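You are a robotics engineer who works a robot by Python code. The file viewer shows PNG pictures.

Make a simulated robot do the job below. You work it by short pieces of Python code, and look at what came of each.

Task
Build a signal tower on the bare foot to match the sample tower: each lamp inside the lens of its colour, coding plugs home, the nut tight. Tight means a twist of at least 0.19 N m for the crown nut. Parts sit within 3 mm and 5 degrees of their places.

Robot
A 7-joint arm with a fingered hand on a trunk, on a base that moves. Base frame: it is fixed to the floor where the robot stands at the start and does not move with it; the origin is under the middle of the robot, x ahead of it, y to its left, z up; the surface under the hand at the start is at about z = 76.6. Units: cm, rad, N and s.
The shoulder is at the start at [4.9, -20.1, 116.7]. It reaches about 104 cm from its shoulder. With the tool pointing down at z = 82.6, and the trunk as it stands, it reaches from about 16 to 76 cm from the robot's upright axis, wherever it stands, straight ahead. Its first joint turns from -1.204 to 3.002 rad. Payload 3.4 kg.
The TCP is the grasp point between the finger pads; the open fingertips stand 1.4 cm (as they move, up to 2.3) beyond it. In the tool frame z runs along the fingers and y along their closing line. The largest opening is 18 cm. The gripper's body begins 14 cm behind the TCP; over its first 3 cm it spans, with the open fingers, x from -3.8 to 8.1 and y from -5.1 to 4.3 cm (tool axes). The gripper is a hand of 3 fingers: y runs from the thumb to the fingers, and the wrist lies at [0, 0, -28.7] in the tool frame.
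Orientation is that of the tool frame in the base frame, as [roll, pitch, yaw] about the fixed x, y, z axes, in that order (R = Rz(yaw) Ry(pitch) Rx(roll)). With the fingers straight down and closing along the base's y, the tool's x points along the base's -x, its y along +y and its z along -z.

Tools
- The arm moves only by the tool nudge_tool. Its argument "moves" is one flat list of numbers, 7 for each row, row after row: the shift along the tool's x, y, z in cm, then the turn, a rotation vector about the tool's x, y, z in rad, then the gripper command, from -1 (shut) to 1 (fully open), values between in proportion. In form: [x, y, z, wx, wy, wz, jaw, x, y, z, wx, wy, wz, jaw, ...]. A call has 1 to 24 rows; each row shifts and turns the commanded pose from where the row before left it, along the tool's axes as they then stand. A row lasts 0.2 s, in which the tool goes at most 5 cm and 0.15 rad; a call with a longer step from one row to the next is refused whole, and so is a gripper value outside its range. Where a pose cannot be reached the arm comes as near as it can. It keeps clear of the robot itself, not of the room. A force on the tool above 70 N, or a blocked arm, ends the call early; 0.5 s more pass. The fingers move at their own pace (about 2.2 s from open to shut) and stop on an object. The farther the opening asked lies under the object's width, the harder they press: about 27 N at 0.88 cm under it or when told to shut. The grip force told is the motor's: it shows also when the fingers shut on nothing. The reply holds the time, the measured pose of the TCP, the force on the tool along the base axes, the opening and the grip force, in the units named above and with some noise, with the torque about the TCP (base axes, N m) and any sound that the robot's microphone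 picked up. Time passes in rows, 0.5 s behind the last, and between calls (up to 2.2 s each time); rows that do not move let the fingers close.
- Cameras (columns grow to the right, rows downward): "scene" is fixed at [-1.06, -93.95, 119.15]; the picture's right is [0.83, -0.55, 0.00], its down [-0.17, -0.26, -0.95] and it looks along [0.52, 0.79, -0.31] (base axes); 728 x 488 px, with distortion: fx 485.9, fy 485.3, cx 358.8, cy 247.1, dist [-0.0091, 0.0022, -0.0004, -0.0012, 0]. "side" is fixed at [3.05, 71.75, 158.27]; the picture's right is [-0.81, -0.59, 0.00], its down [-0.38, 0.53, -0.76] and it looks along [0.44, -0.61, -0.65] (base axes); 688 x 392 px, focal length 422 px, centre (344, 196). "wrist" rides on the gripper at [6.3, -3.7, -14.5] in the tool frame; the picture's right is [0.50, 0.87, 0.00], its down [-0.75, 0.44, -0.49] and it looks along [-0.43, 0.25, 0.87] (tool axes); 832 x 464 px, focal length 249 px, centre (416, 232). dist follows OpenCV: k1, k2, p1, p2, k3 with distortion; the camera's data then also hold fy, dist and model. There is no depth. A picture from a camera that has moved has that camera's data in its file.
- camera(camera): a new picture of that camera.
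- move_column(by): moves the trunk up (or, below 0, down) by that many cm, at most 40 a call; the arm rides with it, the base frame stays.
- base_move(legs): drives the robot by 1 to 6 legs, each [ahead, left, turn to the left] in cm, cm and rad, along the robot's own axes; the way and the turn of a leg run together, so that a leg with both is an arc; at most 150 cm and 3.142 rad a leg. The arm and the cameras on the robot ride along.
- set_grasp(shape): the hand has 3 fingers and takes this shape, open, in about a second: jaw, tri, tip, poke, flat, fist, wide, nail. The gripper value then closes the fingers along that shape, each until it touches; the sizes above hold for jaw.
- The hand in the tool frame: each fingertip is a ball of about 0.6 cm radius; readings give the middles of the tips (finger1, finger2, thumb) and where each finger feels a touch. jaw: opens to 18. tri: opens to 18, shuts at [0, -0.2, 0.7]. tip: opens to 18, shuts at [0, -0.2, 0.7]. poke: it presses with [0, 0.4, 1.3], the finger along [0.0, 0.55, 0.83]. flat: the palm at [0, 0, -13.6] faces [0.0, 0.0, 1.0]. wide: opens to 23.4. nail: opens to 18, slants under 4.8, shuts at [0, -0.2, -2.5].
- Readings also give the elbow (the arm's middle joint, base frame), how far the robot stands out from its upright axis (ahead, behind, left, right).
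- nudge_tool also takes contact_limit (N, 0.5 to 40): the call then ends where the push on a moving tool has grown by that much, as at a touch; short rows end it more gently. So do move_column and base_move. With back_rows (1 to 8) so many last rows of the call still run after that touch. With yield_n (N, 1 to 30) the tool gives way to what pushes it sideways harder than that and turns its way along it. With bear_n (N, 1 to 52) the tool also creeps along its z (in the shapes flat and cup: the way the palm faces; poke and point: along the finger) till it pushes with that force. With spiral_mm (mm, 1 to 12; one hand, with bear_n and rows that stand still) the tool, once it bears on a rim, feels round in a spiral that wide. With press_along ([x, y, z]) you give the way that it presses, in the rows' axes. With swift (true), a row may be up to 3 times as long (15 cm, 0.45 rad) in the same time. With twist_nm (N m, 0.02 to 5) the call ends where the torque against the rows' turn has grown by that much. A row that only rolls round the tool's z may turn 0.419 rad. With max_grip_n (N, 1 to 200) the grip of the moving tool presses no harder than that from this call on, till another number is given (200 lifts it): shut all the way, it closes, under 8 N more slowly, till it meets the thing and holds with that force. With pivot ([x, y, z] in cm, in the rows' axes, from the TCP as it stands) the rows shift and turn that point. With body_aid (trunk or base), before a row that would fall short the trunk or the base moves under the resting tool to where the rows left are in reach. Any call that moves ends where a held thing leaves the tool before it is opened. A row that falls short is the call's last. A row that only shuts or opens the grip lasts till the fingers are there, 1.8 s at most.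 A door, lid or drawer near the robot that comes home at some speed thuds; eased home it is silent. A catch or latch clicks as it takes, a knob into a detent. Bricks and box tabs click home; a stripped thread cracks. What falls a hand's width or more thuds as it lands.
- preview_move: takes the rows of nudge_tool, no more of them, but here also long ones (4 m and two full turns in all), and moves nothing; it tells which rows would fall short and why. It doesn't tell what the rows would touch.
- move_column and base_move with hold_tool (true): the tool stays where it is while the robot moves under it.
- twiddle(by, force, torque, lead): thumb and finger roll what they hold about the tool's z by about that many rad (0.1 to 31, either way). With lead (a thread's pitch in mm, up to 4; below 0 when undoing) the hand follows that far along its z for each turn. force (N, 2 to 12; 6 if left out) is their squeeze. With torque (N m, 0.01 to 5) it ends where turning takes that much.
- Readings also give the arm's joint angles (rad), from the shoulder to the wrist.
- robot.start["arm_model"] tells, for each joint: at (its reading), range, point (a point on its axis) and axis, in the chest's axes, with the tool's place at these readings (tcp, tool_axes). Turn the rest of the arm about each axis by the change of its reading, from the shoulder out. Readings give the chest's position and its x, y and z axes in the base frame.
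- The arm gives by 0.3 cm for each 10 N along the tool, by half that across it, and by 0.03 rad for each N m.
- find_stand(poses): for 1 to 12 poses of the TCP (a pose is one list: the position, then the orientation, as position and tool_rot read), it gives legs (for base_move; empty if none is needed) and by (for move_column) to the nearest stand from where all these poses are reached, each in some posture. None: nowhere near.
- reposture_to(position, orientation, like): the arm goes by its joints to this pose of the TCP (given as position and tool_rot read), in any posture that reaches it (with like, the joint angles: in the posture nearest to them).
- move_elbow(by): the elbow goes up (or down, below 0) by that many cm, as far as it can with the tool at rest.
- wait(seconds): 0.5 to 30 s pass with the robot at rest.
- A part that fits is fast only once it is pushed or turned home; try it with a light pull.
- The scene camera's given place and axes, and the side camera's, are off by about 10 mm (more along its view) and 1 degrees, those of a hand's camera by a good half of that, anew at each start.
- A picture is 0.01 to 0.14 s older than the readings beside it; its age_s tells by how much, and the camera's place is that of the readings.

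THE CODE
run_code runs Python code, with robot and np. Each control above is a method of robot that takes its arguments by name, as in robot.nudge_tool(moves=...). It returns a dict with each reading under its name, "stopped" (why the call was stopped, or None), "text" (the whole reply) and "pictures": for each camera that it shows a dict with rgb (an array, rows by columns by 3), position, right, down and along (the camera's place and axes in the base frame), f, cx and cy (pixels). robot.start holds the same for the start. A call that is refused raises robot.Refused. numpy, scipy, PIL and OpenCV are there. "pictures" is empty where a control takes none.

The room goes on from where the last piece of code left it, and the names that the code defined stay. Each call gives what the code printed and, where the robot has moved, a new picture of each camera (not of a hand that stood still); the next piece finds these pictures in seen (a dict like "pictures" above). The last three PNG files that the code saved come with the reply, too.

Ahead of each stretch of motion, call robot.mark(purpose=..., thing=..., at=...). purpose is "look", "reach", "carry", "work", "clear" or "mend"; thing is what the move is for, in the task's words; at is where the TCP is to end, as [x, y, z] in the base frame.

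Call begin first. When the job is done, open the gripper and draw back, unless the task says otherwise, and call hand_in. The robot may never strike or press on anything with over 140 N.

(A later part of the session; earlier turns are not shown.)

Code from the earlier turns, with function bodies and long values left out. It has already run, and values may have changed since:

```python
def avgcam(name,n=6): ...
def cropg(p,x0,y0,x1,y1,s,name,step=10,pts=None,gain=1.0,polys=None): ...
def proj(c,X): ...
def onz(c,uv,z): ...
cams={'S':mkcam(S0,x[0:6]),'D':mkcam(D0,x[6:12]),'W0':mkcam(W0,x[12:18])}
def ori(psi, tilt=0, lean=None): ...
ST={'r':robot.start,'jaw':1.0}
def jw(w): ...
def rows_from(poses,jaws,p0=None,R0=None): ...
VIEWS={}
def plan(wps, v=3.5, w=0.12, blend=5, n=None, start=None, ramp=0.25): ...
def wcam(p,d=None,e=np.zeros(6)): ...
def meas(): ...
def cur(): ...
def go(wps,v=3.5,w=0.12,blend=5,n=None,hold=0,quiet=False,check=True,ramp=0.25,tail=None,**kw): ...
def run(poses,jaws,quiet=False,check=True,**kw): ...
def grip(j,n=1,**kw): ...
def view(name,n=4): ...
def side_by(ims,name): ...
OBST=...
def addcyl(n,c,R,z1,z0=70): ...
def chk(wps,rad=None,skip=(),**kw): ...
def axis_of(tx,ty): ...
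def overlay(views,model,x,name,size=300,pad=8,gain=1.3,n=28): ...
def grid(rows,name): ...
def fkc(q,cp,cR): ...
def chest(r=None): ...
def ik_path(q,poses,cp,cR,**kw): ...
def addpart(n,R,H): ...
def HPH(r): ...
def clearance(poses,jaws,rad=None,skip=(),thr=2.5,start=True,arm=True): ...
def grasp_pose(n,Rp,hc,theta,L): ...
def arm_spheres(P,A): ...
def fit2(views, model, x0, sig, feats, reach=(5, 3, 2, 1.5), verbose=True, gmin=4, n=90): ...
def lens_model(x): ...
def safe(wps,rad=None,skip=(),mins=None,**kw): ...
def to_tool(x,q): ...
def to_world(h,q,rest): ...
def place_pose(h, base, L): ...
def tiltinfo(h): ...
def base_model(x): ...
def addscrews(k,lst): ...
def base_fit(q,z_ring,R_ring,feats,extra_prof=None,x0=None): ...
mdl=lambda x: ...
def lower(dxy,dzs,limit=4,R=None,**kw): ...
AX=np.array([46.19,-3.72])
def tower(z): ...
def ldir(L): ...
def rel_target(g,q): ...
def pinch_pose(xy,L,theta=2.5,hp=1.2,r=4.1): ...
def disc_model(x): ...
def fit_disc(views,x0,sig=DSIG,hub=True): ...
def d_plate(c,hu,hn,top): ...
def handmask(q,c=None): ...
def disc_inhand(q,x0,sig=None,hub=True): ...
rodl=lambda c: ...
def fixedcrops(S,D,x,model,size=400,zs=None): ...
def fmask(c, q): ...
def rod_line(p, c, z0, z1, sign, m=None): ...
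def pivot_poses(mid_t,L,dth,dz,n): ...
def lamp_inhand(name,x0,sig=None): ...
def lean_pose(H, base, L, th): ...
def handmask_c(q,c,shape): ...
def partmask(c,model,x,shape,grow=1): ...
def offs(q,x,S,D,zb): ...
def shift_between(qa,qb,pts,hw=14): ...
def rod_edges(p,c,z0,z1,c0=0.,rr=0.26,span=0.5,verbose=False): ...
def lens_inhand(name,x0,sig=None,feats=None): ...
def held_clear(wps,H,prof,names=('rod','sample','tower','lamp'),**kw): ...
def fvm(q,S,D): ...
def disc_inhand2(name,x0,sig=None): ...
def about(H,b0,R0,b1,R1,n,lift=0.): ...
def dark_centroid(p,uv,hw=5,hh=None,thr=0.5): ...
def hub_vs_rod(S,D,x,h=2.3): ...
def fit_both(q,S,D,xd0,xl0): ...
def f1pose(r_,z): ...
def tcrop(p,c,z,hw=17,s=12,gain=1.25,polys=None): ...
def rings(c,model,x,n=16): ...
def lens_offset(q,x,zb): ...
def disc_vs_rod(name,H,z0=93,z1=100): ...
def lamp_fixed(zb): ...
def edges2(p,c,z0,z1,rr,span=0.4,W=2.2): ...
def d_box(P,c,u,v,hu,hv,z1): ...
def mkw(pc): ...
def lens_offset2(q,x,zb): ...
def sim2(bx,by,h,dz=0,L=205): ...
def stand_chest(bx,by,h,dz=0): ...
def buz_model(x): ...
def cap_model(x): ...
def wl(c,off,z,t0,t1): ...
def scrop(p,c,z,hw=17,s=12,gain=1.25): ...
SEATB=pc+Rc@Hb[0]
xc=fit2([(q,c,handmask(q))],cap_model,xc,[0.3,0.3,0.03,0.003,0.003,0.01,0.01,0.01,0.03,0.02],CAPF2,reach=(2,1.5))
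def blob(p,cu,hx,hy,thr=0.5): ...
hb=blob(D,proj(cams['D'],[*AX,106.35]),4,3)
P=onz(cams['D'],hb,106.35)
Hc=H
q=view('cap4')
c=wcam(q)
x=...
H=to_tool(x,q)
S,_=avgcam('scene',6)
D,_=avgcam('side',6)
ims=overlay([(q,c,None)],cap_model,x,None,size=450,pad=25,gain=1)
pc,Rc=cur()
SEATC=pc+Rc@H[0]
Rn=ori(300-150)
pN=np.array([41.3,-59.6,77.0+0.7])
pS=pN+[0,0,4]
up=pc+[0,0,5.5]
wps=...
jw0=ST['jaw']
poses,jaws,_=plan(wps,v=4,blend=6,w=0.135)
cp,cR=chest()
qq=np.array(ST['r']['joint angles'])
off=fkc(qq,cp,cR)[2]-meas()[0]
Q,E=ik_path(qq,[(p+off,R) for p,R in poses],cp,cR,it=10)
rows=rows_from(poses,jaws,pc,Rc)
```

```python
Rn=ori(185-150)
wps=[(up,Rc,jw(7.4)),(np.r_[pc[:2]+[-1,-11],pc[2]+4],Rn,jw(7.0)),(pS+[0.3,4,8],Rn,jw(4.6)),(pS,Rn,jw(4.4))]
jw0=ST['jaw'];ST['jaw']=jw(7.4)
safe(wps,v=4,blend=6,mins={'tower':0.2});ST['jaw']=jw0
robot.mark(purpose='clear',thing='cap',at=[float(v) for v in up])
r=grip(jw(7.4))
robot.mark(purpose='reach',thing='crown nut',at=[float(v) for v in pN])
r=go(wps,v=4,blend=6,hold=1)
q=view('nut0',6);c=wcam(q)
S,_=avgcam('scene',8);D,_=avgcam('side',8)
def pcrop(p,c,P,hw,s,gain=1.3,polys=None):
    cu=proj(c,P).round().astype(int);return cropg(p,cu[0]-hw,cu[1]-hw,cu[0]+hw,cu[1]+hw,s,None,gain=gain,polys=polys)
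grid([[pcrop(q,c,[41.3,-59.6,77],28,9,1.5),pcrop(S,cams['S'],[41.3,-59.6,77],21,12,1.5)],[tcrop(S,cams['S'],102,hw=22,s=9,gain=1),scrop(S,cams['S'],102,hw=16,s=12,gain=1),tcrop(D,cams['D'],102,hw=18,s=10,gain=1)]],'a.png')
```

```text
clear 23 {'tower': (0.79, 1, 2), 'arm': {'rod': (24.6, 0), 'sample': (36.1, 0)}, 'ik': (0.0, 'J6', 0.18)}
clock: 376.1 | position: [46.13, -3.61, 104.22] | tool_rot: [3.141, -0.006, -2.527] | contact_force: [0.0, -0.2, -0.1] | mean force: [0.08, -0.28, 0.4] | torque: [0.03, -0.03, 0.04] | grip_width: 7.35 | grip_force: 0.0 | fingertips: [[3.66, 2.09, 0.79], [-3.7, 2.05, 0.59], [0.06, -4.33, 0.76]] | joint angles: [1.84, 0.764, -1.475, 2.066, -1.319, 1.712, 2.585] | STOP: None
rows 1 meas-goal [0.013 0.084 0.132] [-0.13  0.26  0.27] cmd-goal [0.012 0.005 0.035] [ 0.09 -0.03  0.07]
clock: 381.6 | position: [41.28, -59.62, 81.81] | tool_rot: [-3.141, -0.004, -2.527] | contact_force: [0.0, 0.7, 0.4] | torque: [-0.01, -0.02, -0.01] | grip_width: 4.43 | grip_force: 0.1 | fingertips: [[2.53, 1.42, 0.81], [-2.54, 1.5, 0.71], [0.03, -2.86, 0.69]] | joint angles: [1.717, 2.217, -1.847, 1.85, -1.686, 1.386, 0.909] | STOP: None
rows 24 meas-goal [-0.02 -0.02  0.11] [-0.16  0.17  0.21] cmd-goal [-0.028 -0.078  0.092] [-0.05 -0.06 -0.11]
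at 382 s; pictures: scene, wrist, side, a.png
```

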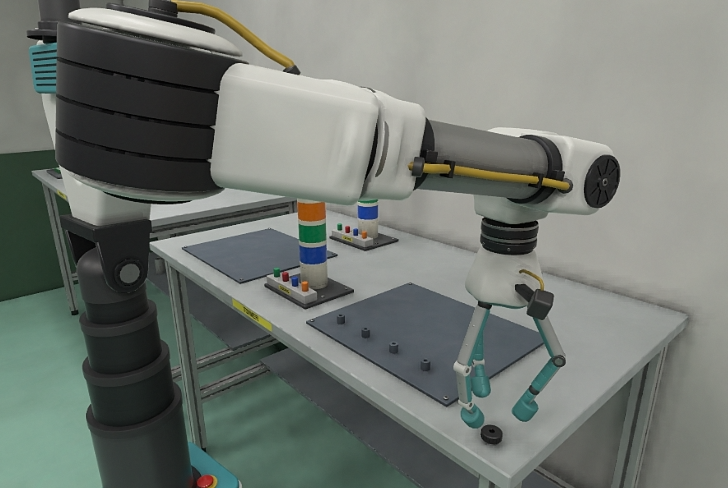

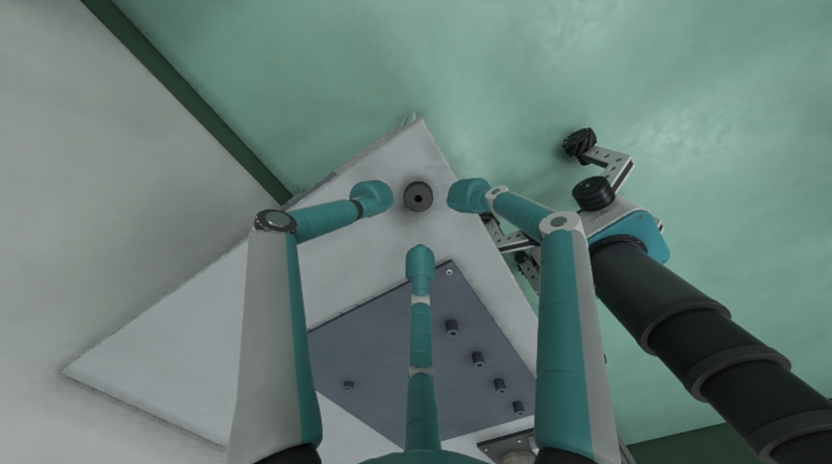

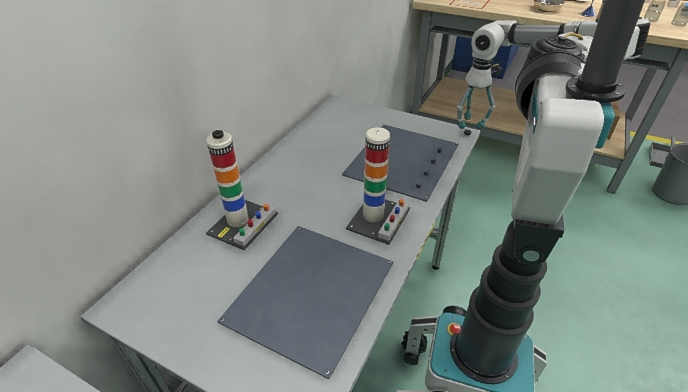

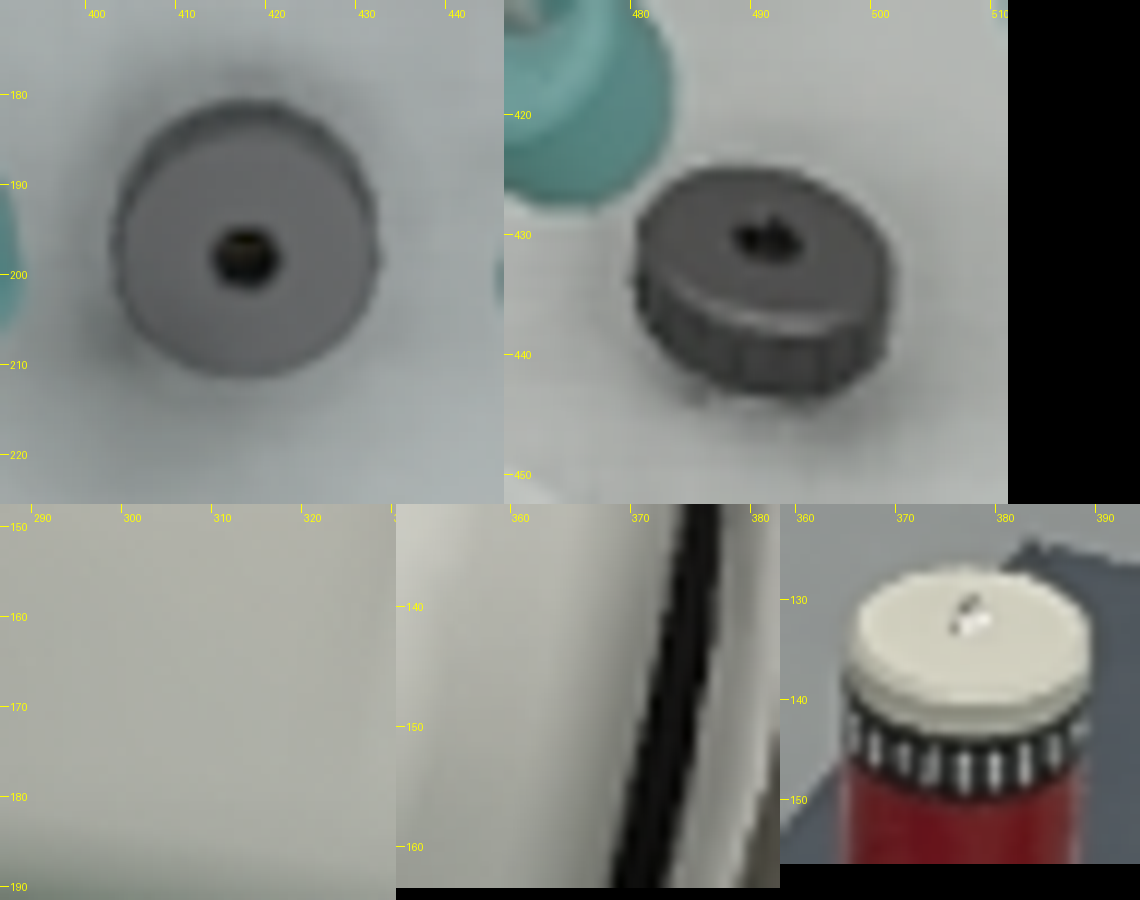

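```python
def nut_model(x): return np.array(x[:3]),axis_of(x[3],x[4]),[(x[5],x[6]),(x[5],x[7]),(x[5]-0.08,x[7]+0.02),(x[8],x[7]+0.02)]
NUTF=[(0,'out',1,0),(1,'out',-1,0),('sil',0,1),(3,'out',0,0)]
NUTFW=NUTF+[(1,'in',1,0)]
x0=[41.3,-59.6,75.95,0,0,1.25,0.6,1.5,0.33]
xs=fit2([(S,cams['S'],None)],nut_model,[41.3,-59.6,75.92,0,0,1.25,0.6,1.5,0.33],[0.4,0.4,0.005,0.003,0.003,0.1,0.03,0.3,0.05],NUTFW,reach=(3,2,1.5,1.5))
x=fit2([(q,c,None)],nut_model,x0,[0.4,0.4,0.01,0.003,0.003,0.1,0.03,0.3,0.05],NUTFW,reach=(3,2,1.5,1.5))
# both together, sharing the height
def two(xx): return xx
side_by(overlay([(q,c,None)],nut_model,x,None,size=550,pad=6,gain=1.5)+overlay([(S,cams['S'],None)],nut_model,xs,None,size=550,pad=6,gain=1.5),'a.png')
hw_=blob(q,[418,198],6,6,0.5);hs=blob(S,[491.5,430.5],4,3,0.5)
for z in(77.0,77.2,77.4,77.6,77.8): print(z,onz(c,hw_,z)[:2].round(2),onz(cams['S'],hs,z)[:2].round(2))
```

```text
fit [ 41.123 -59.777  75.92   -0.     -0.      1.298   0.599   1.442   0.324] sd [0.043 0.036 0.005 0.003 0.003 0.014 0.03  0.045 0.028] n 231 rms 0.27
fit [ 41.338 -59.837  75.95    0.      0.      1.256   0.599   1.589   0.321] sd [0.013 0.021 0.01  0.003 0.003 0.011 0.03  0.068 0.014] n 227 rms 0.39
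77.0 [ 41.42 -59.66] [ 41.58 -59.44]
77.2 [ 41.39 -59.73] [ 41.38 -59.6 ]
77.4 [ 41.36 -59.8 ] [ 41.18 -59.76]
77.6 [ 41.32 -59.87] [ 40.98 -59.92]
77.8 [ 41.29 -59.94] [ 40.78 -60.08]
at 382 s; pictures: a.png
```

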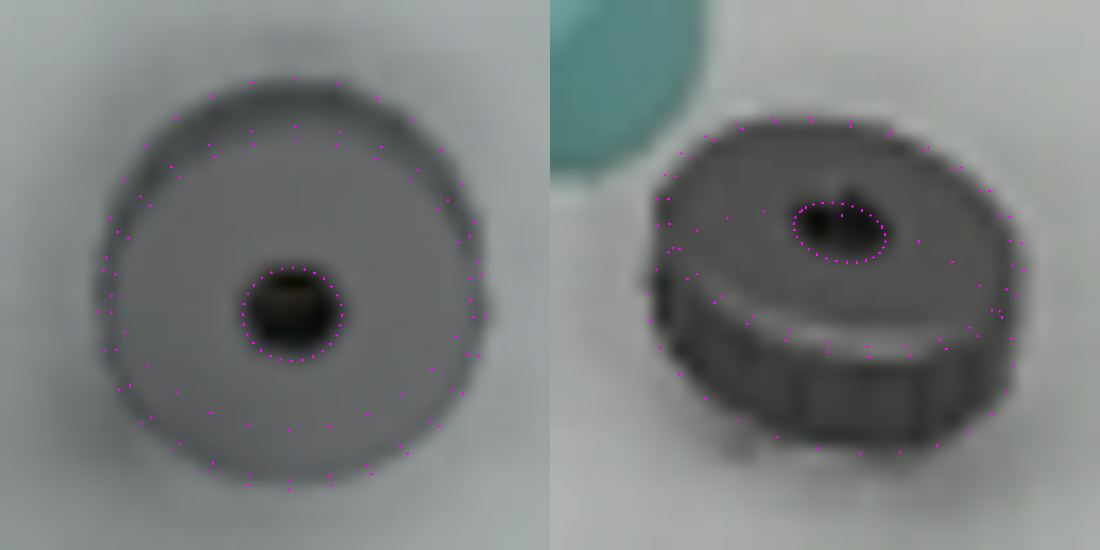

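```python
xn=np.array([41.35,-59.80,75.95,0,0,1.26,0.57,1.49,0.32]);addcyl('nut',xn[:2],1.28,77.5)
pN=rel_target(np.r_[xn[:2],77.72],q)
wps=[(pN,Rn,None)]
chk(wps,v=1.1)
r=go(wps,v=1.1,hold=1,contact_limit=3)
q=view('nut1',6);c=wcam(q)
x=fit2([(q,c,handmask(q))],nut_model,xn,[0.3,0.3,0.1,0.003,0.003,0.01,0.03,0.01,0.02],NUTFW,reach=(3,2,1.5,1.5))
H=to_tool(x,q);print(tiltinfo(H))
S,_=avgcam('scene',6)
side_by(overlay([(q,c,None)],nut_model,x,None,size=550,pad=22,gain=1.4)+[pcrop(S,cams['S'],[41.3,-59.6,77],35,8,1.4)],'a.png')
```

```text
clear 5 {'table': (0.45, 5, 0), 'nut': (0.96, 5, 1), 'arm': {'rod': (33.3, 4), 'sample': (66.9, 0)}, 'ik': (0.0, 'J2', 0.35)}
clock: 383.7 | position: [41.3, -59.82, 77.69] | tool_rot: [3.141, -0.006, -2.527] | contact_force: [-0.2, -0.5, -1.0] | torque: [-0.01, 0.02, -0.01] | grip_width: 4.43 | grip_force: 0.1 | fingertips: [[2.53, 1.42, 0.81], [-2.54, 1.5, 0.71], [0.03, -2.86, 0.69]] | joint angles: [1.751, 2.189, -1.972, 1.805, -1.721, 1.295, 0.908] | STOP: None
rows 6 meas-goal [-0.042  0.038 -0.012] [-0.17  0.3   0.21] cmd-goal [0.012 0.003 0.027] [-0.09  0.02  0.12]
fit [ 41.22  -59.872  75.93   -0.      0.      1.259   0.576   1.489   0.318] sd [0.017 0.037 0.08  0.003 0.003 0.007 0.025 0.01  0.01 ] n 228 rms 0.48
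tilt 0.3 toward tool angle -172, base [0.08 0.   1.76]
at 384 s; pictures: scene, wrist, side, a.png
```

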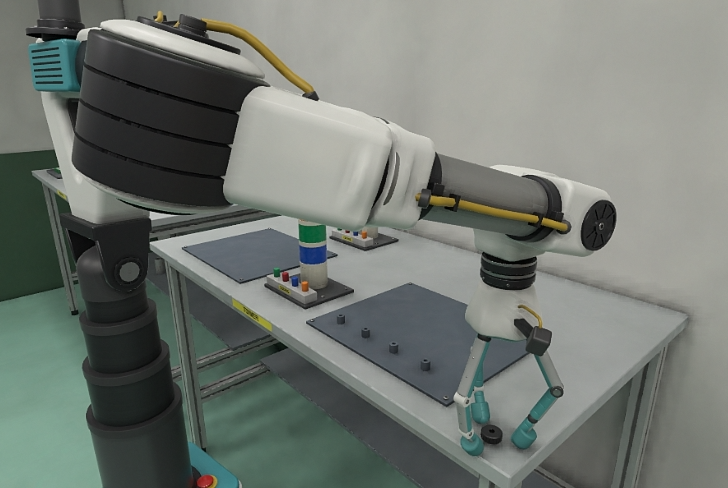

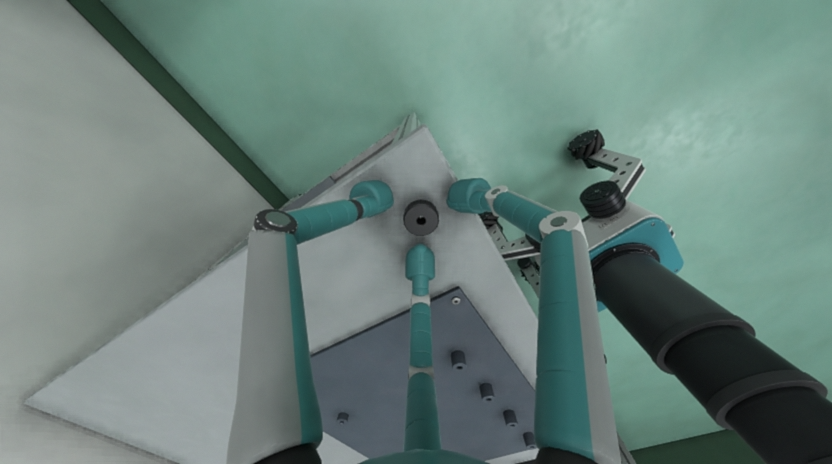

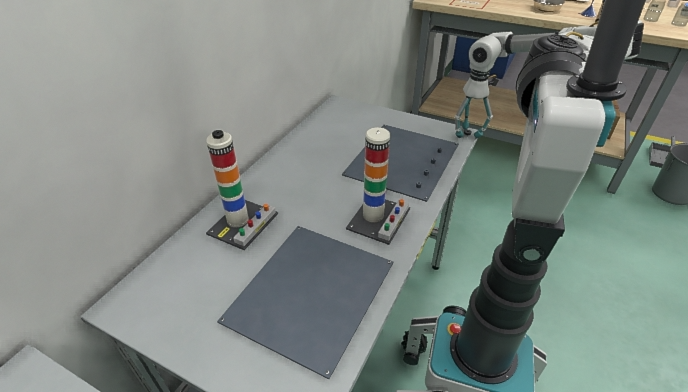

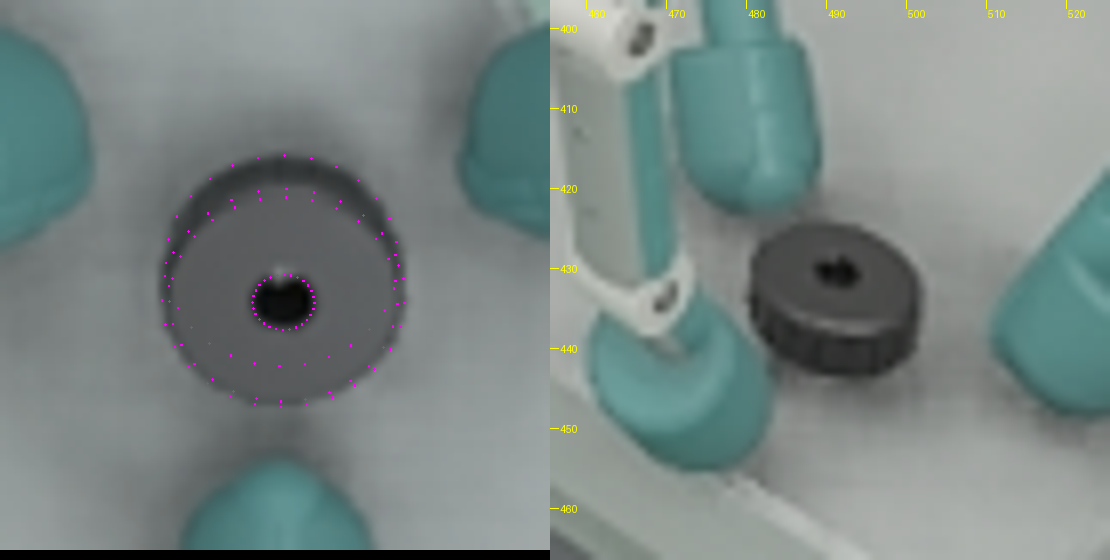

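```python
pc,Rc=cur();d=Rc@np.array([0.06,0,0])
r=run([(pc+d,Rc)]*4,[jw(3.6),-1,-1,-1],check=False,max_grip_n=6)
q=view('nut2',6);c=wcam(q)
x=fit2([(q,c,handmask(q))],nut_model,x,[0.3,0.3,0.05,0.04,0.04,0.005,0.01,0.01,0.02],NUTFW,reach=(3,2,1.5,1.5))
H=to_tool(x,q);print(tiltinfo(H))
S,_=avgcam('scene',6)
side_by(overlay([(q,c,None)],nut_model,x,None,size=550,pad=22,gain=1.4)+[pcrop(S,cams['S'],[41.3,-59.6,77],35,8,1.4)],'a.png')
```

```text
clock: 385.7 | position: [41.26, -59.87, 77.66] | tool_rot: [3.141, -0.004, -2.527] | contact_force: [0.0, -0.1, 0.5] | mean force: [0.0, 0.22, -0.3] | torque: [0.01, 0.0, 0.0] | grip_width: 2.26 | grip_force: 6.0 | fingertips: [[1.46, 0.75, 0.68], [-1.54, 0.88, 0.71], [-0.09, -1.6, 0.7]] | touch: [[1.13, 0.59, 0.63], [-1.24, 0.67, 0.67], [-0.02, -1.19, 0.67]] | joint angles: [1.749, 2.19, -1.972, 1.803, -1.721, 1.293, 0.906] | STOP: None
rows 4 meas-goal [-0.045  0.019 -0.069] [-0.02  0.19  0.09] cmd-goal [-0.013  0.002 -0.012] [ 0.04  0.03 -0.06]
fit [ 41.321 -59.794  75.973  -0.035  -0.023   1.264   0.575   1.492   0.318] sd [0.038 0.035 0.046 0.027 0.02  0.005 0.01  0.01  0.01 ] n 164 rms 0.43
tilt 2.6 toward tool angle -177, base [-0.1   0.03  1.69]
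at 386 s; pictures: scene, wrist, side, a.png
```

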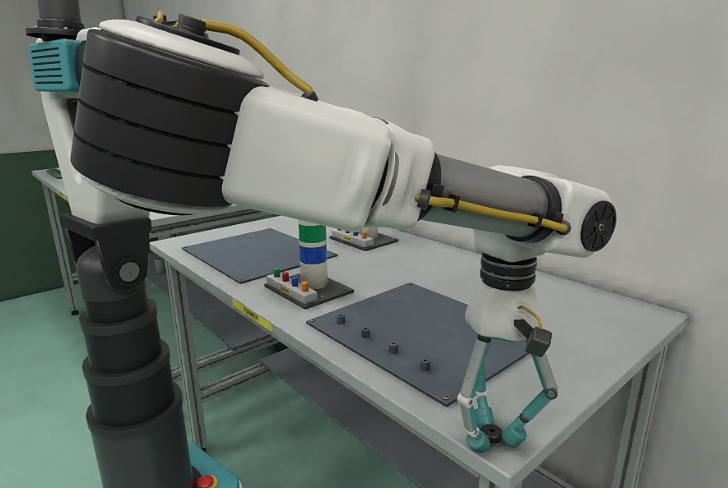

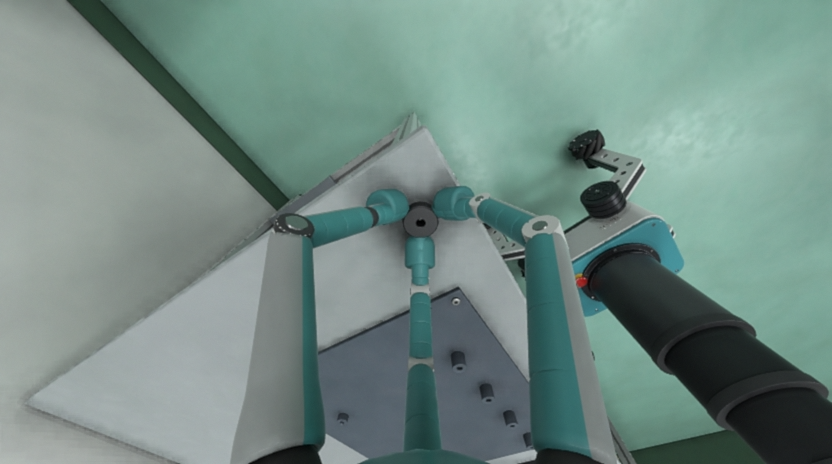

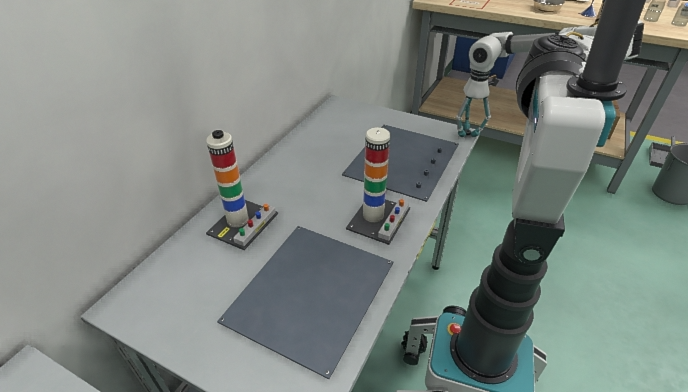

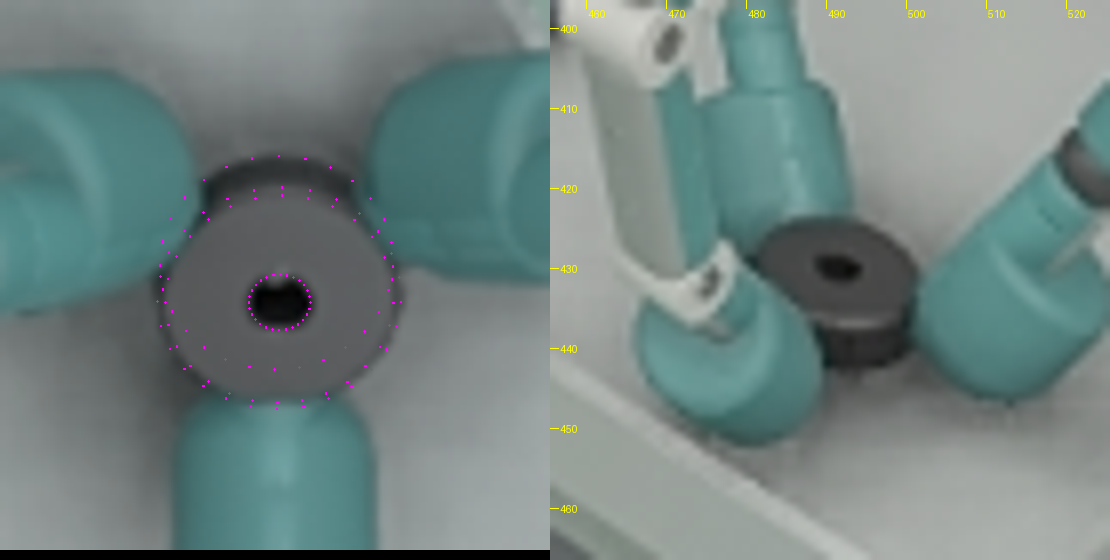

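```python
OBST.pop('nut',None)
x=fit2([(q,c,handmask(q))],nut_model,np.r_[x[:3],0,0,x[5:]],[0.3,0.3,0.03,0.003,0.003,0.005,0.01,0.01,0.02],NUTFW,reach=(2,1.5,1.5));xn=x.copy()
H=to_tool(x,q);print(tiltinfo(H))
NPROF=[(0.6,0),(1.27,0.57),(1.27,1.5)]
Hn=(H[0],np.array([0,0,-1.]));pc,Rc=cur()
pT,RT=place_pose(Hn,[46.18,-3.72,105.2],300)
wps=[(pc+[0,0.5,7],ori(190-150),None),(np.r_[pT[:2]+[-1,-11],pT[2]+3.0],ori(285-150),None),(pT+[0,0,2.4],RT,None),(pT,RT,None)]
safe(wps,rad=1.7,v=3.6,blend=6,mins={'table':0.0,'matR':0.3});held_clear(wps,Hn,NPROF,v=3.6,blend=6)
robot.mark(purpose='carry',thing='crown nut',at=[float(v) for v in place_pose(Hn,[*AX,104.4],300)[0]])
r=go(wps,v=3.6,blend=6,hold=1)
q=view('nut3',6);c=wcam(q)
x=fit2([(q,c,handmask(q))],nut_model,to_world(Hn,q,xn[5:]),[0.2,0.2,0.04,0.02,0.02,0.005,0.01,0.01,0.02],NUTFW,reach=(2,1.5,1.5))
H=to_tool(x,q);print(tiltinfo(H),'cmd base',cur()[0]+cur()[1]@H[0],'refs',SEATB,SEATC)
S,_=avgcam('scene',10);D,_=avgcam('side',10)
ims=overlay([(q,c,None)],nut_model,x,None,size=450,pad=30,gain=1.2)
grid([ims+[tcrop(S,cams['S'],104.5,hw=18,s=12.5,gain=1),tcrop(D,cams['D'],104.5,hw=15,s=15,gain=1)]],'a.png')
```

```text
fit [ 41.275 -59.826  75.983  -0.001  -0.001   1.268   0.578   1.491   0.318] sd [0.012 0.016 0.029 0.003 0.003 0.004 0.01  0.01  0.01 ] n 164 rms 0.43
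tilt 0.3 toward tool angle -174, base [-0.04  0.03  1.68]
clear 28 {'rod': (1.61, 28, 1), 'table': (0.47, 0, 1), 'tower': (1.78, 28, 0), 'arm': {'rod': (26.8, 27), 'sample': (38.0, 27)}, 'ik': (0.0, 'J6', 0.13)}
held {'rod': (0.82, 28), 'sample': (33.85, 28), 'tower': (1.4, 28)}
clock: 393.4 | position: [46.25, -3.88, 106.86] | tool_rot: [-3.138, 0.002, -0.524] | contact_force: [1.0, 0.8, -0.1] | torque: [0.01, -0.03, -0.03] | grip_width: 2.18 | grip_force: 5.7 | fingertips: [[1.43, 0.79, 0.62], [-1.56, 0.8, 0.72], [0.01, -1.76, 0.66]] | touch: [[1.06, 0.51, 0.72], [-1.2, 0.67, 0.72], [0.03, -1.29, 0.77]] | joint angles: [1.819, 0.764, -1.431, 2.051, -1.316, 1.747, 0.571] | STOP: None
rows 29 meas-goal [ 0.019 -0.161 -0.017] [ 0.24 -0.   -0.02] cmd-goal [-0.039 -0.013 -0.004] [0.09 0.06 0.03]
fit [ 46.268  -3.819 105.158  -0.053  -0.001   1.263   0.576   1.49    0.325] sd [0.028 0.023 0.037 0.014 0.017 0.004 0.01  0.01  0.01 ] n 174 rms 0.39
tilt 3.0 toward tool angle -27, base [-0.01 -0.06  1.7 ] cmd base [ 46.208  -3.676 105.171] refs [ 46.186  -3.695 100.266] [ 46.169  -3.716 102.603]
at 393 s; pictures: scene, wrist, side, a.png
```

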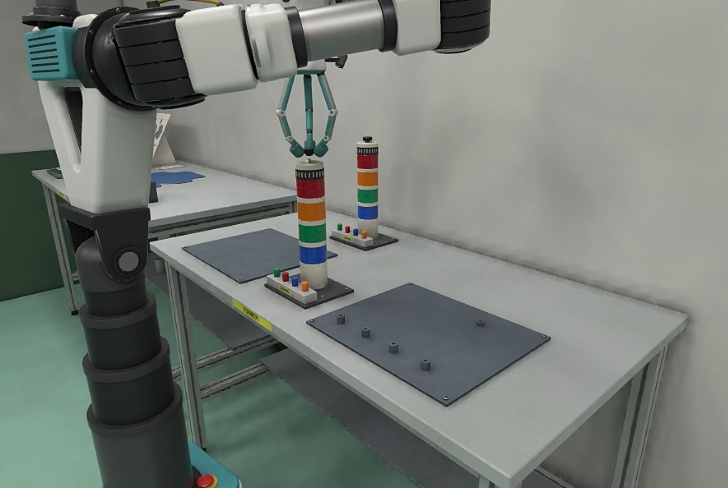

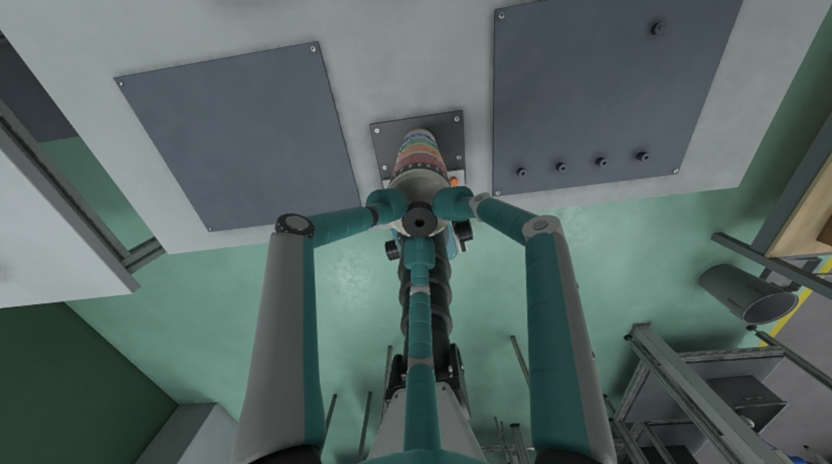

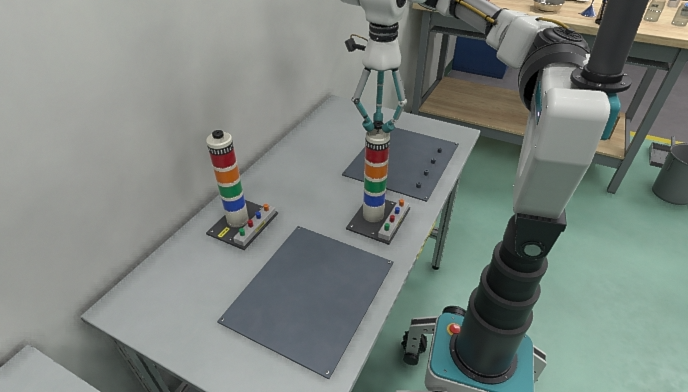

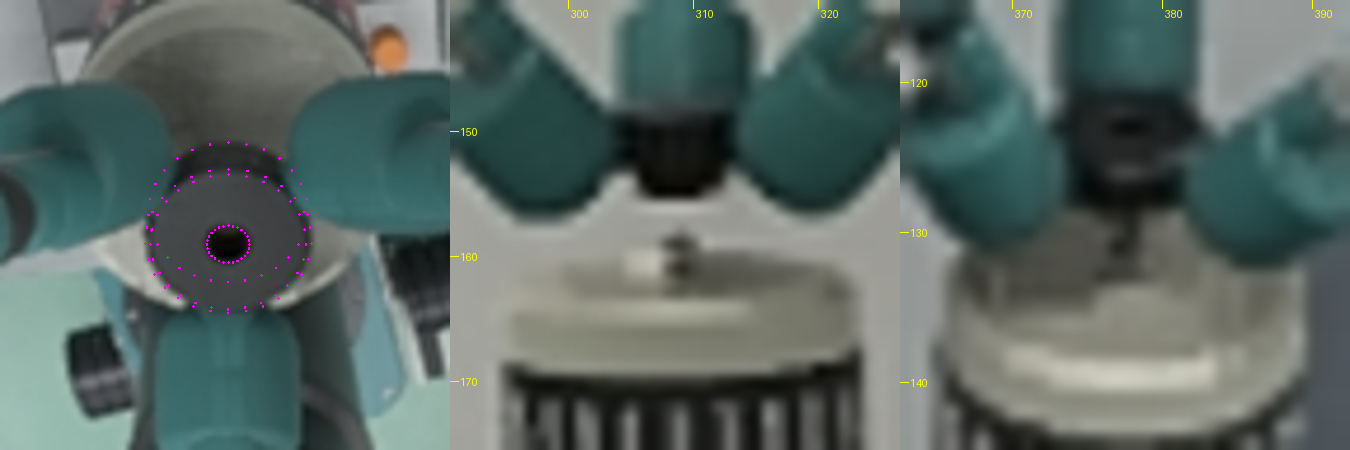

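```python
print('S neck',edges2(S,cams['S'],105.15,105.4,0.72,span=0.25),'rod',rod_edges(S,cams['S'],104.0,104.35)[::2])
cu=proj(cams['D'],[*AX,106.45]);hb=blob(D,[377.8,123],2,1,0.5);print('D bore',hb,cu)
for z in(106.3,106.45,106.6):
    P=onz(cams['D'],hb,z);print(z,P[:2]-AX,'lat',(P[:2]-AX)@[-0.87,-0.5])
print('D head',edges2(D,cams['D'],106.1,106.5,1.25,span=0.3))
# cap in the wrist picture, to tie the rod to the hand
m=handmask(q)|partmask(c,nut_model,x,q['rgb'].shape,2)
xk=fit2([(q,c,m)],cap_model,[46.2,-3.8,102.6,0,0,2.94,0.9,2.62,1.26,0.32],[0.3,0.3,0.1,0.003,0.003,0.003,0.01,0.01,0.01,0.02],[(0,'in',1,0),(1,'edge',1,0),(1,'edge',-1,0)],reach=(3,2,1.5))
print('cap in tool',to_tool(xk,q)[0].round(3),'nut',H[0].round(3))
T,R=q['tcp'];tp=[proj(cams['S'],T+R@t-[0,0,0.1]) for t in q['tips']]
def lines(cm): return [proj(cm,np.c_[np.tile(AX,(25,1)),np.linspace(102,108,25)])]
grid([[overlay([(q,c,None)],cap_model,xk,None,size=450,pad=10,gain=1.2)[0],tcrop(S,cams['S'],105,hw=14,s=16,gain=2.0,polys=lines(cams['S'])+[tp]),tcrop(D,cams['D'],105.5,hw=12,s=18,gain=2.0,polys=lines(cams['D']))]],'a.png')
```

```text
S neck (np.float64(0.081), np.float64(1.41)) rod (np.float64(0.04518879876610139), np.float64(0.5524933308229407))
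D bore [378.178 122.888] [377.978 123.039]
106.3 [ 0.122 -0.305] lat 0.04677975330983292
106.45 [-0.003 -0.086] lat 0.0457691383939486
106.6 [-0.128  0.134] lat 0.04475852347806612
D head (np.float64(-0.058), np.float64(2.46))
fit [ 46.12   -3.79  102.716   0.003  -0.      2.941   0.897   2.62    1.26    0.32 ] sd [0.017 0.011 0.049 0.003 0.003 0.003 0.01  0.01  0.01  0.02 ] n 79 rms 1.35
cap in tool [-0.149  0.002  4.144] nut [-0.012 -0.056  1.702]
at 393 s; pictures: a.png
```

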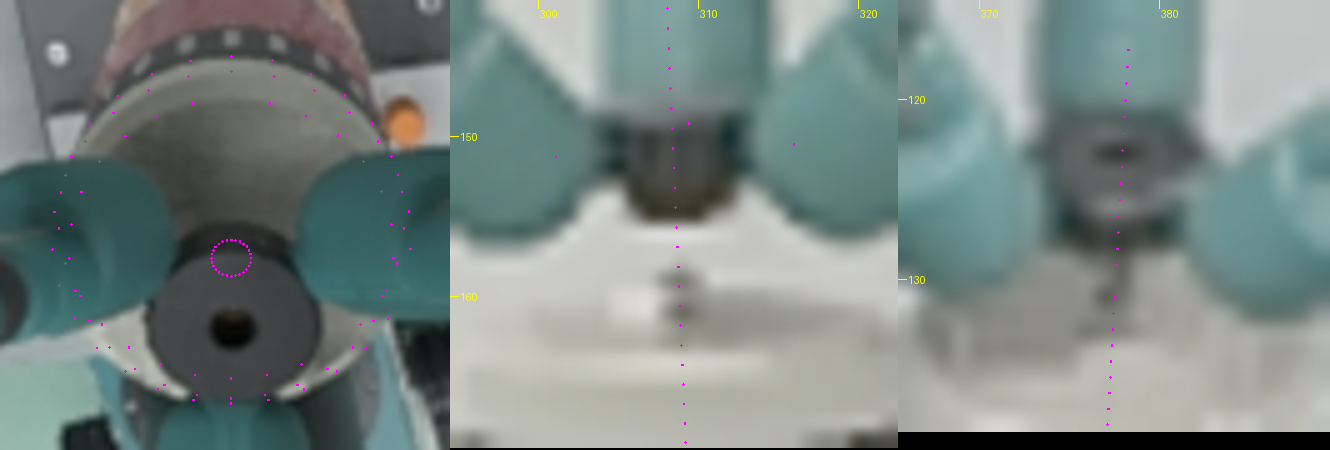

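```python
Hn=H;z0n=cur()[0][2]
r=lower(np.array([-0.075,-0.01]),[0.1,0.28,0.45,0.58,0.7,0.8,0.9,1.0,1.1,1.2],limit=2)
print('went down',z0n-cur()[0][2])
q=view('nut4',6);c=wcam(q)
x=fit2([(q,c,handmask(q))],nut_model,to_world(Hn,q,xn[5:]),[0.2,0.2,0.08,0.02,0.02,0.005,0.01,0.01,0.02],NUTFW,reach=(2,1.5,1.5))
H=to_tool(x,q);print(tiltinfo(H),'cmd base',cur()[0]+cur()[1]@H[0])
S,_=avgcam('scene',10);D,_=avgcam('side',10)
def nutpic(name='a.png'):
    grid([[pcrop(q,c,x[:3]+[0,0,1],32,7,1.6),tcrop(S,cams['S'],104.5,hw=16,s=14,gain=1.6,polys=lines(cams['S'])),tcrop(D,cams['D'],105,hw=14,s=16,gain=1.6,polys=lines(cams['D']))]],name)
nutpic()
```

```text
clock: 395.7 | position: [46.22, -3.72, 105.95] | tool_rot: [-3.138, 0.002, -0.524] | contact_force: [0.2, -1.0, -0.3] | torque: [0.0, -0.04, 0.01] | grip_width: 2.18 | grip_force: 5.8 | fingertips: [[1.47, 0.84, 0.65], [-1.51, 0.83, 0.75], [0.01, -1.76, 0.66]] | touch: [[1.08, 0.57, 0.73], [-1.2, 0.71, 0.72], [0.04, -1.18, 0.69]] | joint angles: [1.803, 0.764, -1.438, 2.061, -1.333, 1.733, 0.576] | stopped in row 9: the force on the tool changed by as much as was asked; the commanded pose now lies on the row's line, as far along as the tool got | STOP: stopped in row 9: the force on the tool changed by as much as was asked; the commanded pose now lies on the row's line, as far along as the tool got
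rows 10 meas-goal [0.103 0.023 0.277] [ 0.14 -0.07 -0.05] cmd-goal [-0.008  0.004  0.318] [-0.08 -0.06 -0.02]
went down 0.8824582705207291
fit [ 46.299  -3.733 104.259  -0.084   0.      1.268   0.573   1.495   0.328] sd [0.042 0.023 0.065 0.014 0.016 0.005 0.01  0.01  0.01 ] n 174 rms 0.5
tilt 4.8 toward tool angle -27, base [ 0.08 -0.02  1.69] cmd base [ 46.188  -3.759 104.3  ]
at 396 s; pictures: scene, wrist, side, a.png
```

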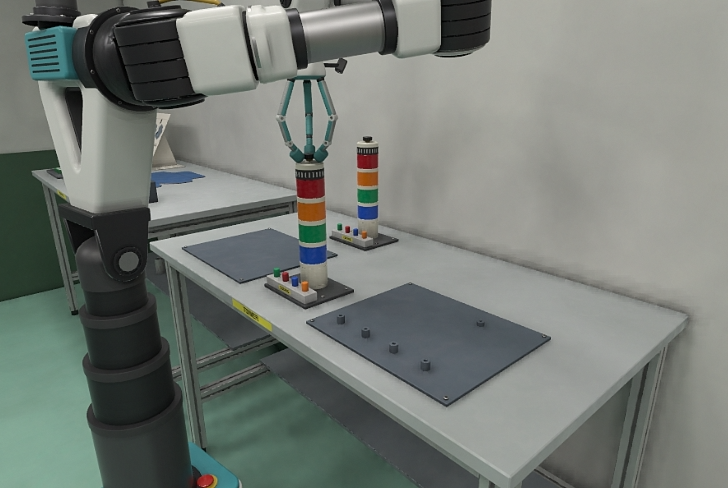

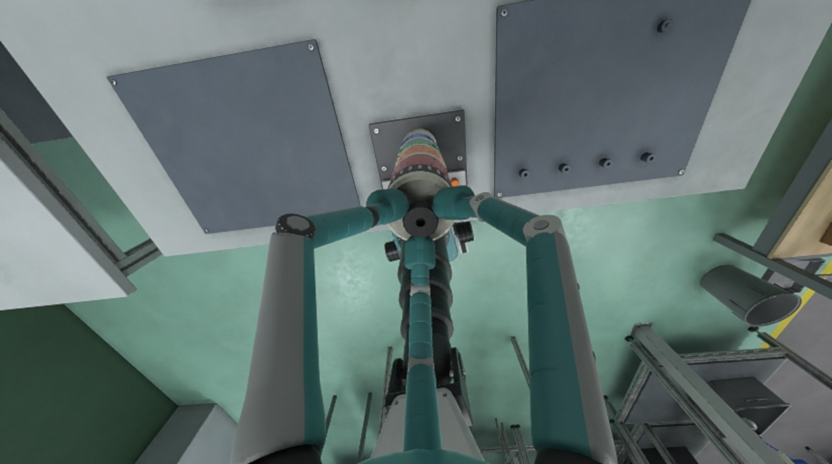

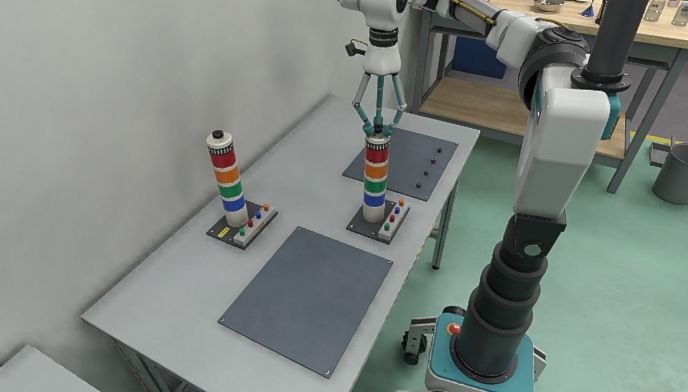

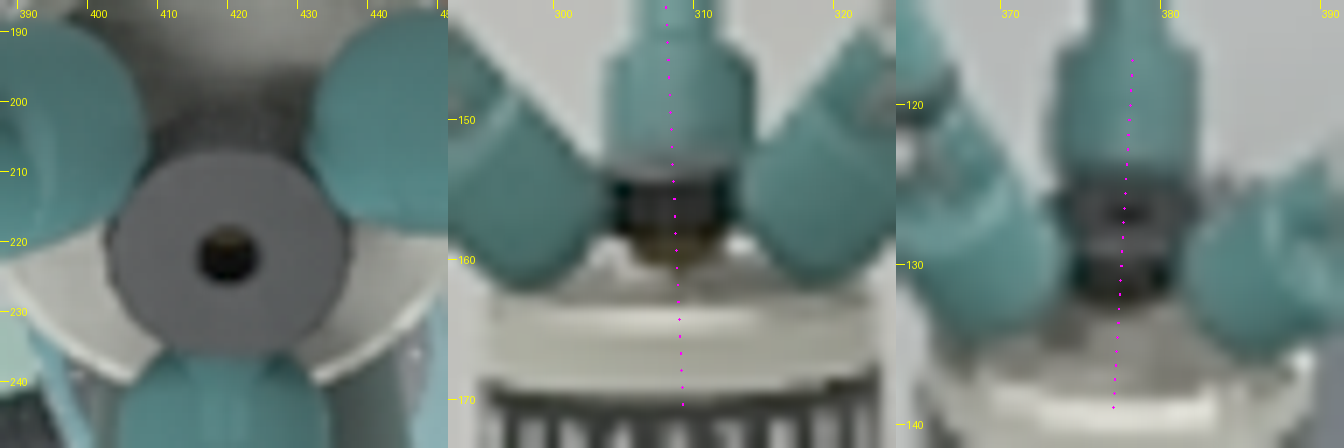

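```python
Hn=H;pc,Rc=cur()
robot.mark(purpose='work',thing='crown nut',at=[float(pc[0]),float(pc[1]),float(pc[2]-0.35)])
r=run([(pc-[0,0,0.08],Rc)]*4,[ST['jaw']]*4,check=False)
q=view('nut5',6);c=wcam(q)
x=fit2([(q,c,handmask(q))],nut_model,to_world(Hn,q,xn[5:]),[0.2,0.2,0.08,0.02,0.02,0.005,0.01,0.01,0.02],NUTFW,reach=(2,1.5,1.5))
H=to_tool(x,q);print(tiltinfo(H),'cmd base',cur()[0]+cur()[1]@H[0])
for n in('nut2','nut3','nut4','nut5'): print(n,blob(VIEWS[n],[420,222],7,7,0.5))
S,_=avgcam('scene',10);D,_=avgcam('side',10);nutpic()
```

```text
clock: 396.5 | position: [46.22, -3.72, 105.95] | tool_rot: [-3.138, 0.002, -0.524] | contact_force: [0.6, -0.9, 0.5] | mean force: [0.4, -0.57, -0.46] | torque: [0.0, -0.02, 0.06] | grip_width: 2.18 | grip_force: 6.2 | fingertips: [[1.47, 0.84, 0.65], [-1.51, 0.83, 0.75], [0.01, -1.76, 0.66]] | touch: [[1.07, 0.54, 0.64], [-1.24, 0.68, 0.64], [-0.01, -1.24, 0.7]] | joint angles: [1.803, 0.764, -1.438, 2.061, -1.333, 1.733, 0.576] | STOP: None
rows 4 meas-goal [0.111 0.019 0.039] [ 0.22 -0.01 -0.04] cmd-goal [ 0.006 -0.001  0.007] [-0.04  0.    0.01]
fit [ 46.336  -3.735 104.283  -0.1     0.001   1.268   0.574   1.495   0.33 ] sd [0.042 0.023 0.065 0.014 0.016 0.005 0.01  0.01  0.01 ] n 172 rms 0.45
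tilt 5.7 toward tool angle -27, base [ 0.11 -0.04  1.67] cmd base [ 46.231  -3.762 104.251]
nut2 [420.218 222.665]
nut3 [419.089 222.639]
nut4 [420.114 222.249]
nut5 [420.136 222.255]
at 397 s; pictures: scene, wrist, side, a.png
```

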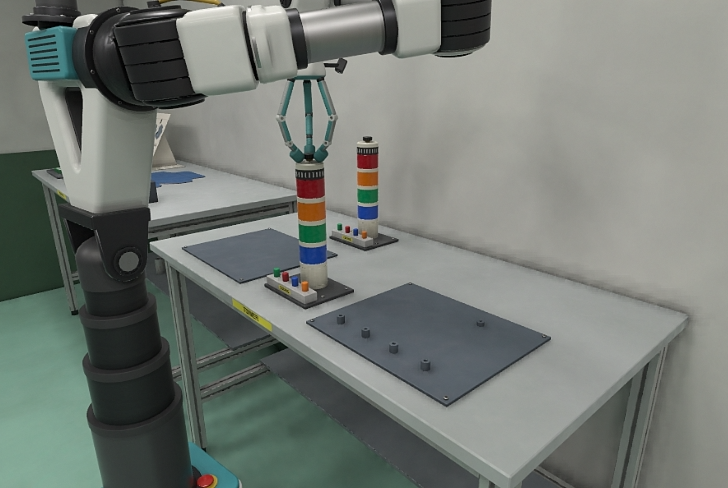

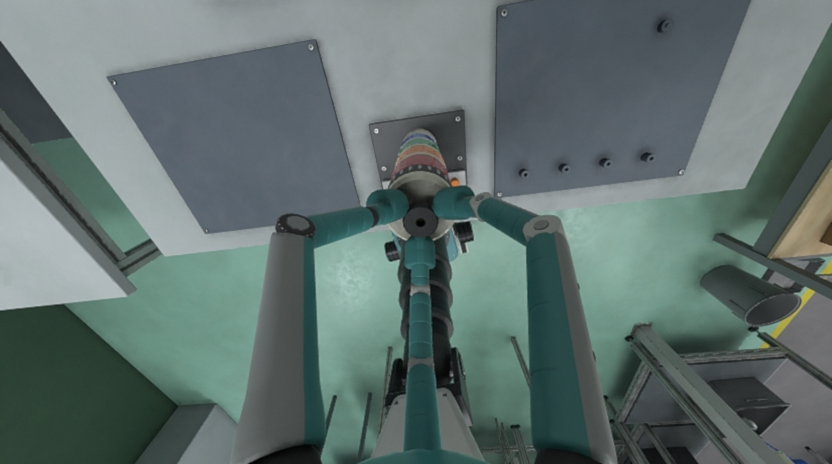

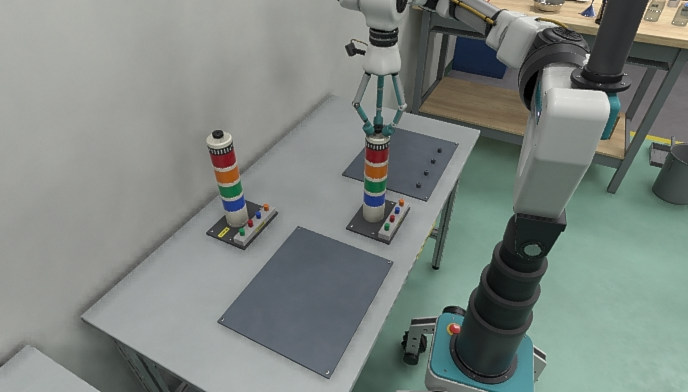

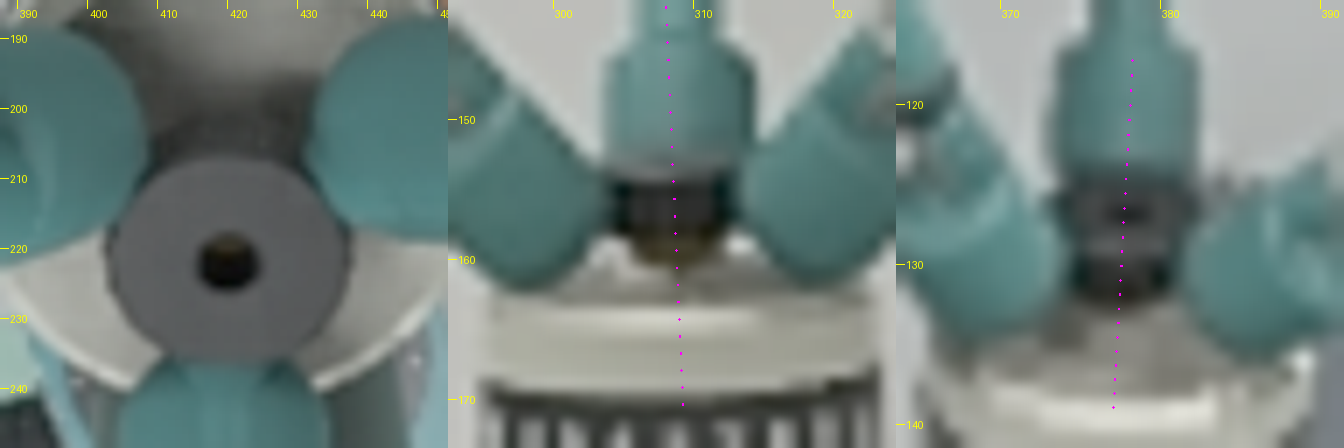

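```python
z1n=cur()[0][2]
r=lower(np.zeros(2),[0.05,0.1,0.14,0.18,0.22,0.26,0.30,0.34],limit=3)
print('went down',z1n-cur()[0][2],r['text'].split('stopped')[0][-10:])
q=view('nut6',6);c=wcam(q)
x=fit2([(q,c,handmask(q))],nut_model,to_world(Hn,q,xn[5:]),[0.2,0.2,0.08,0.02,0.02,0.005,0.01,0.01,0.02],NUTFW,reach=(2,1.5,1.5))
H=to_tool(x,q);print(tiltinfo(H),'cmd base',cur()[0]+cur()[1]@H[0]);print(blob(q,[420,222],7,7,0.5))
Sprev=S;S,_=avgcam('scene',10);D,_=avgcam('side',10);nutpic()
```

```text
clock: 398.1 | position: [46.21, -3.72, 105.93] | tool_rot: [-3.136, 0.0, -0.524] | contact_force: [1.7, -0.3, 0.6] | torque: [-0.01, -0.02, 0.03] | grip_width: 2.21 | grip_force: 5.4 | fingertips: [[1.47, 0.84, 0.65], [-1.51, 0.83, 0.75], [0.01, -1.76, 0.66]] | touch: [[1.07, 0.58, 0.64], [-1.02, 0.67, 0.66], [0.0, -1.26, 0.76]] | joint angles: [1.803, 0.764, -1.438, 2.061, -1.335, 1.733, 0.578] | stopped in row 5: the force on the tool changed by as much as was asked; the commanded pose now lies on the row's line, as far along as the tool got | STOP: stopped in row 5: the force on the tool changed by as much as was asked; the commanded pose now lies on the row's line, as far along as the tool got
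rows 8 meas-goal [0.095 0.02  0.352] [ 0.3  -0.17 -0.05] cmd-goal [0.005 0.003 0.277] [ 0.03  0.13 -0.03]
went down 0.06299861277423702  0.9987]]

fit [ 46.344  -3.73  104.277  -0.104  -0.      1.269   0.573   1.496   0.329] sd [0.042 0.023 0.065 0.014 0.016 0.005 0.01  0.01  0.01 ] n 175 rms 0.5
tilt 5.8 toward tool angle -27, base [ 0.12 -0.05  1.65] cmd base [ 46.245  -3.755 104.201]
[420.119 222.238]
at 398 s; pictures: scene, wrist, side, a.png
```

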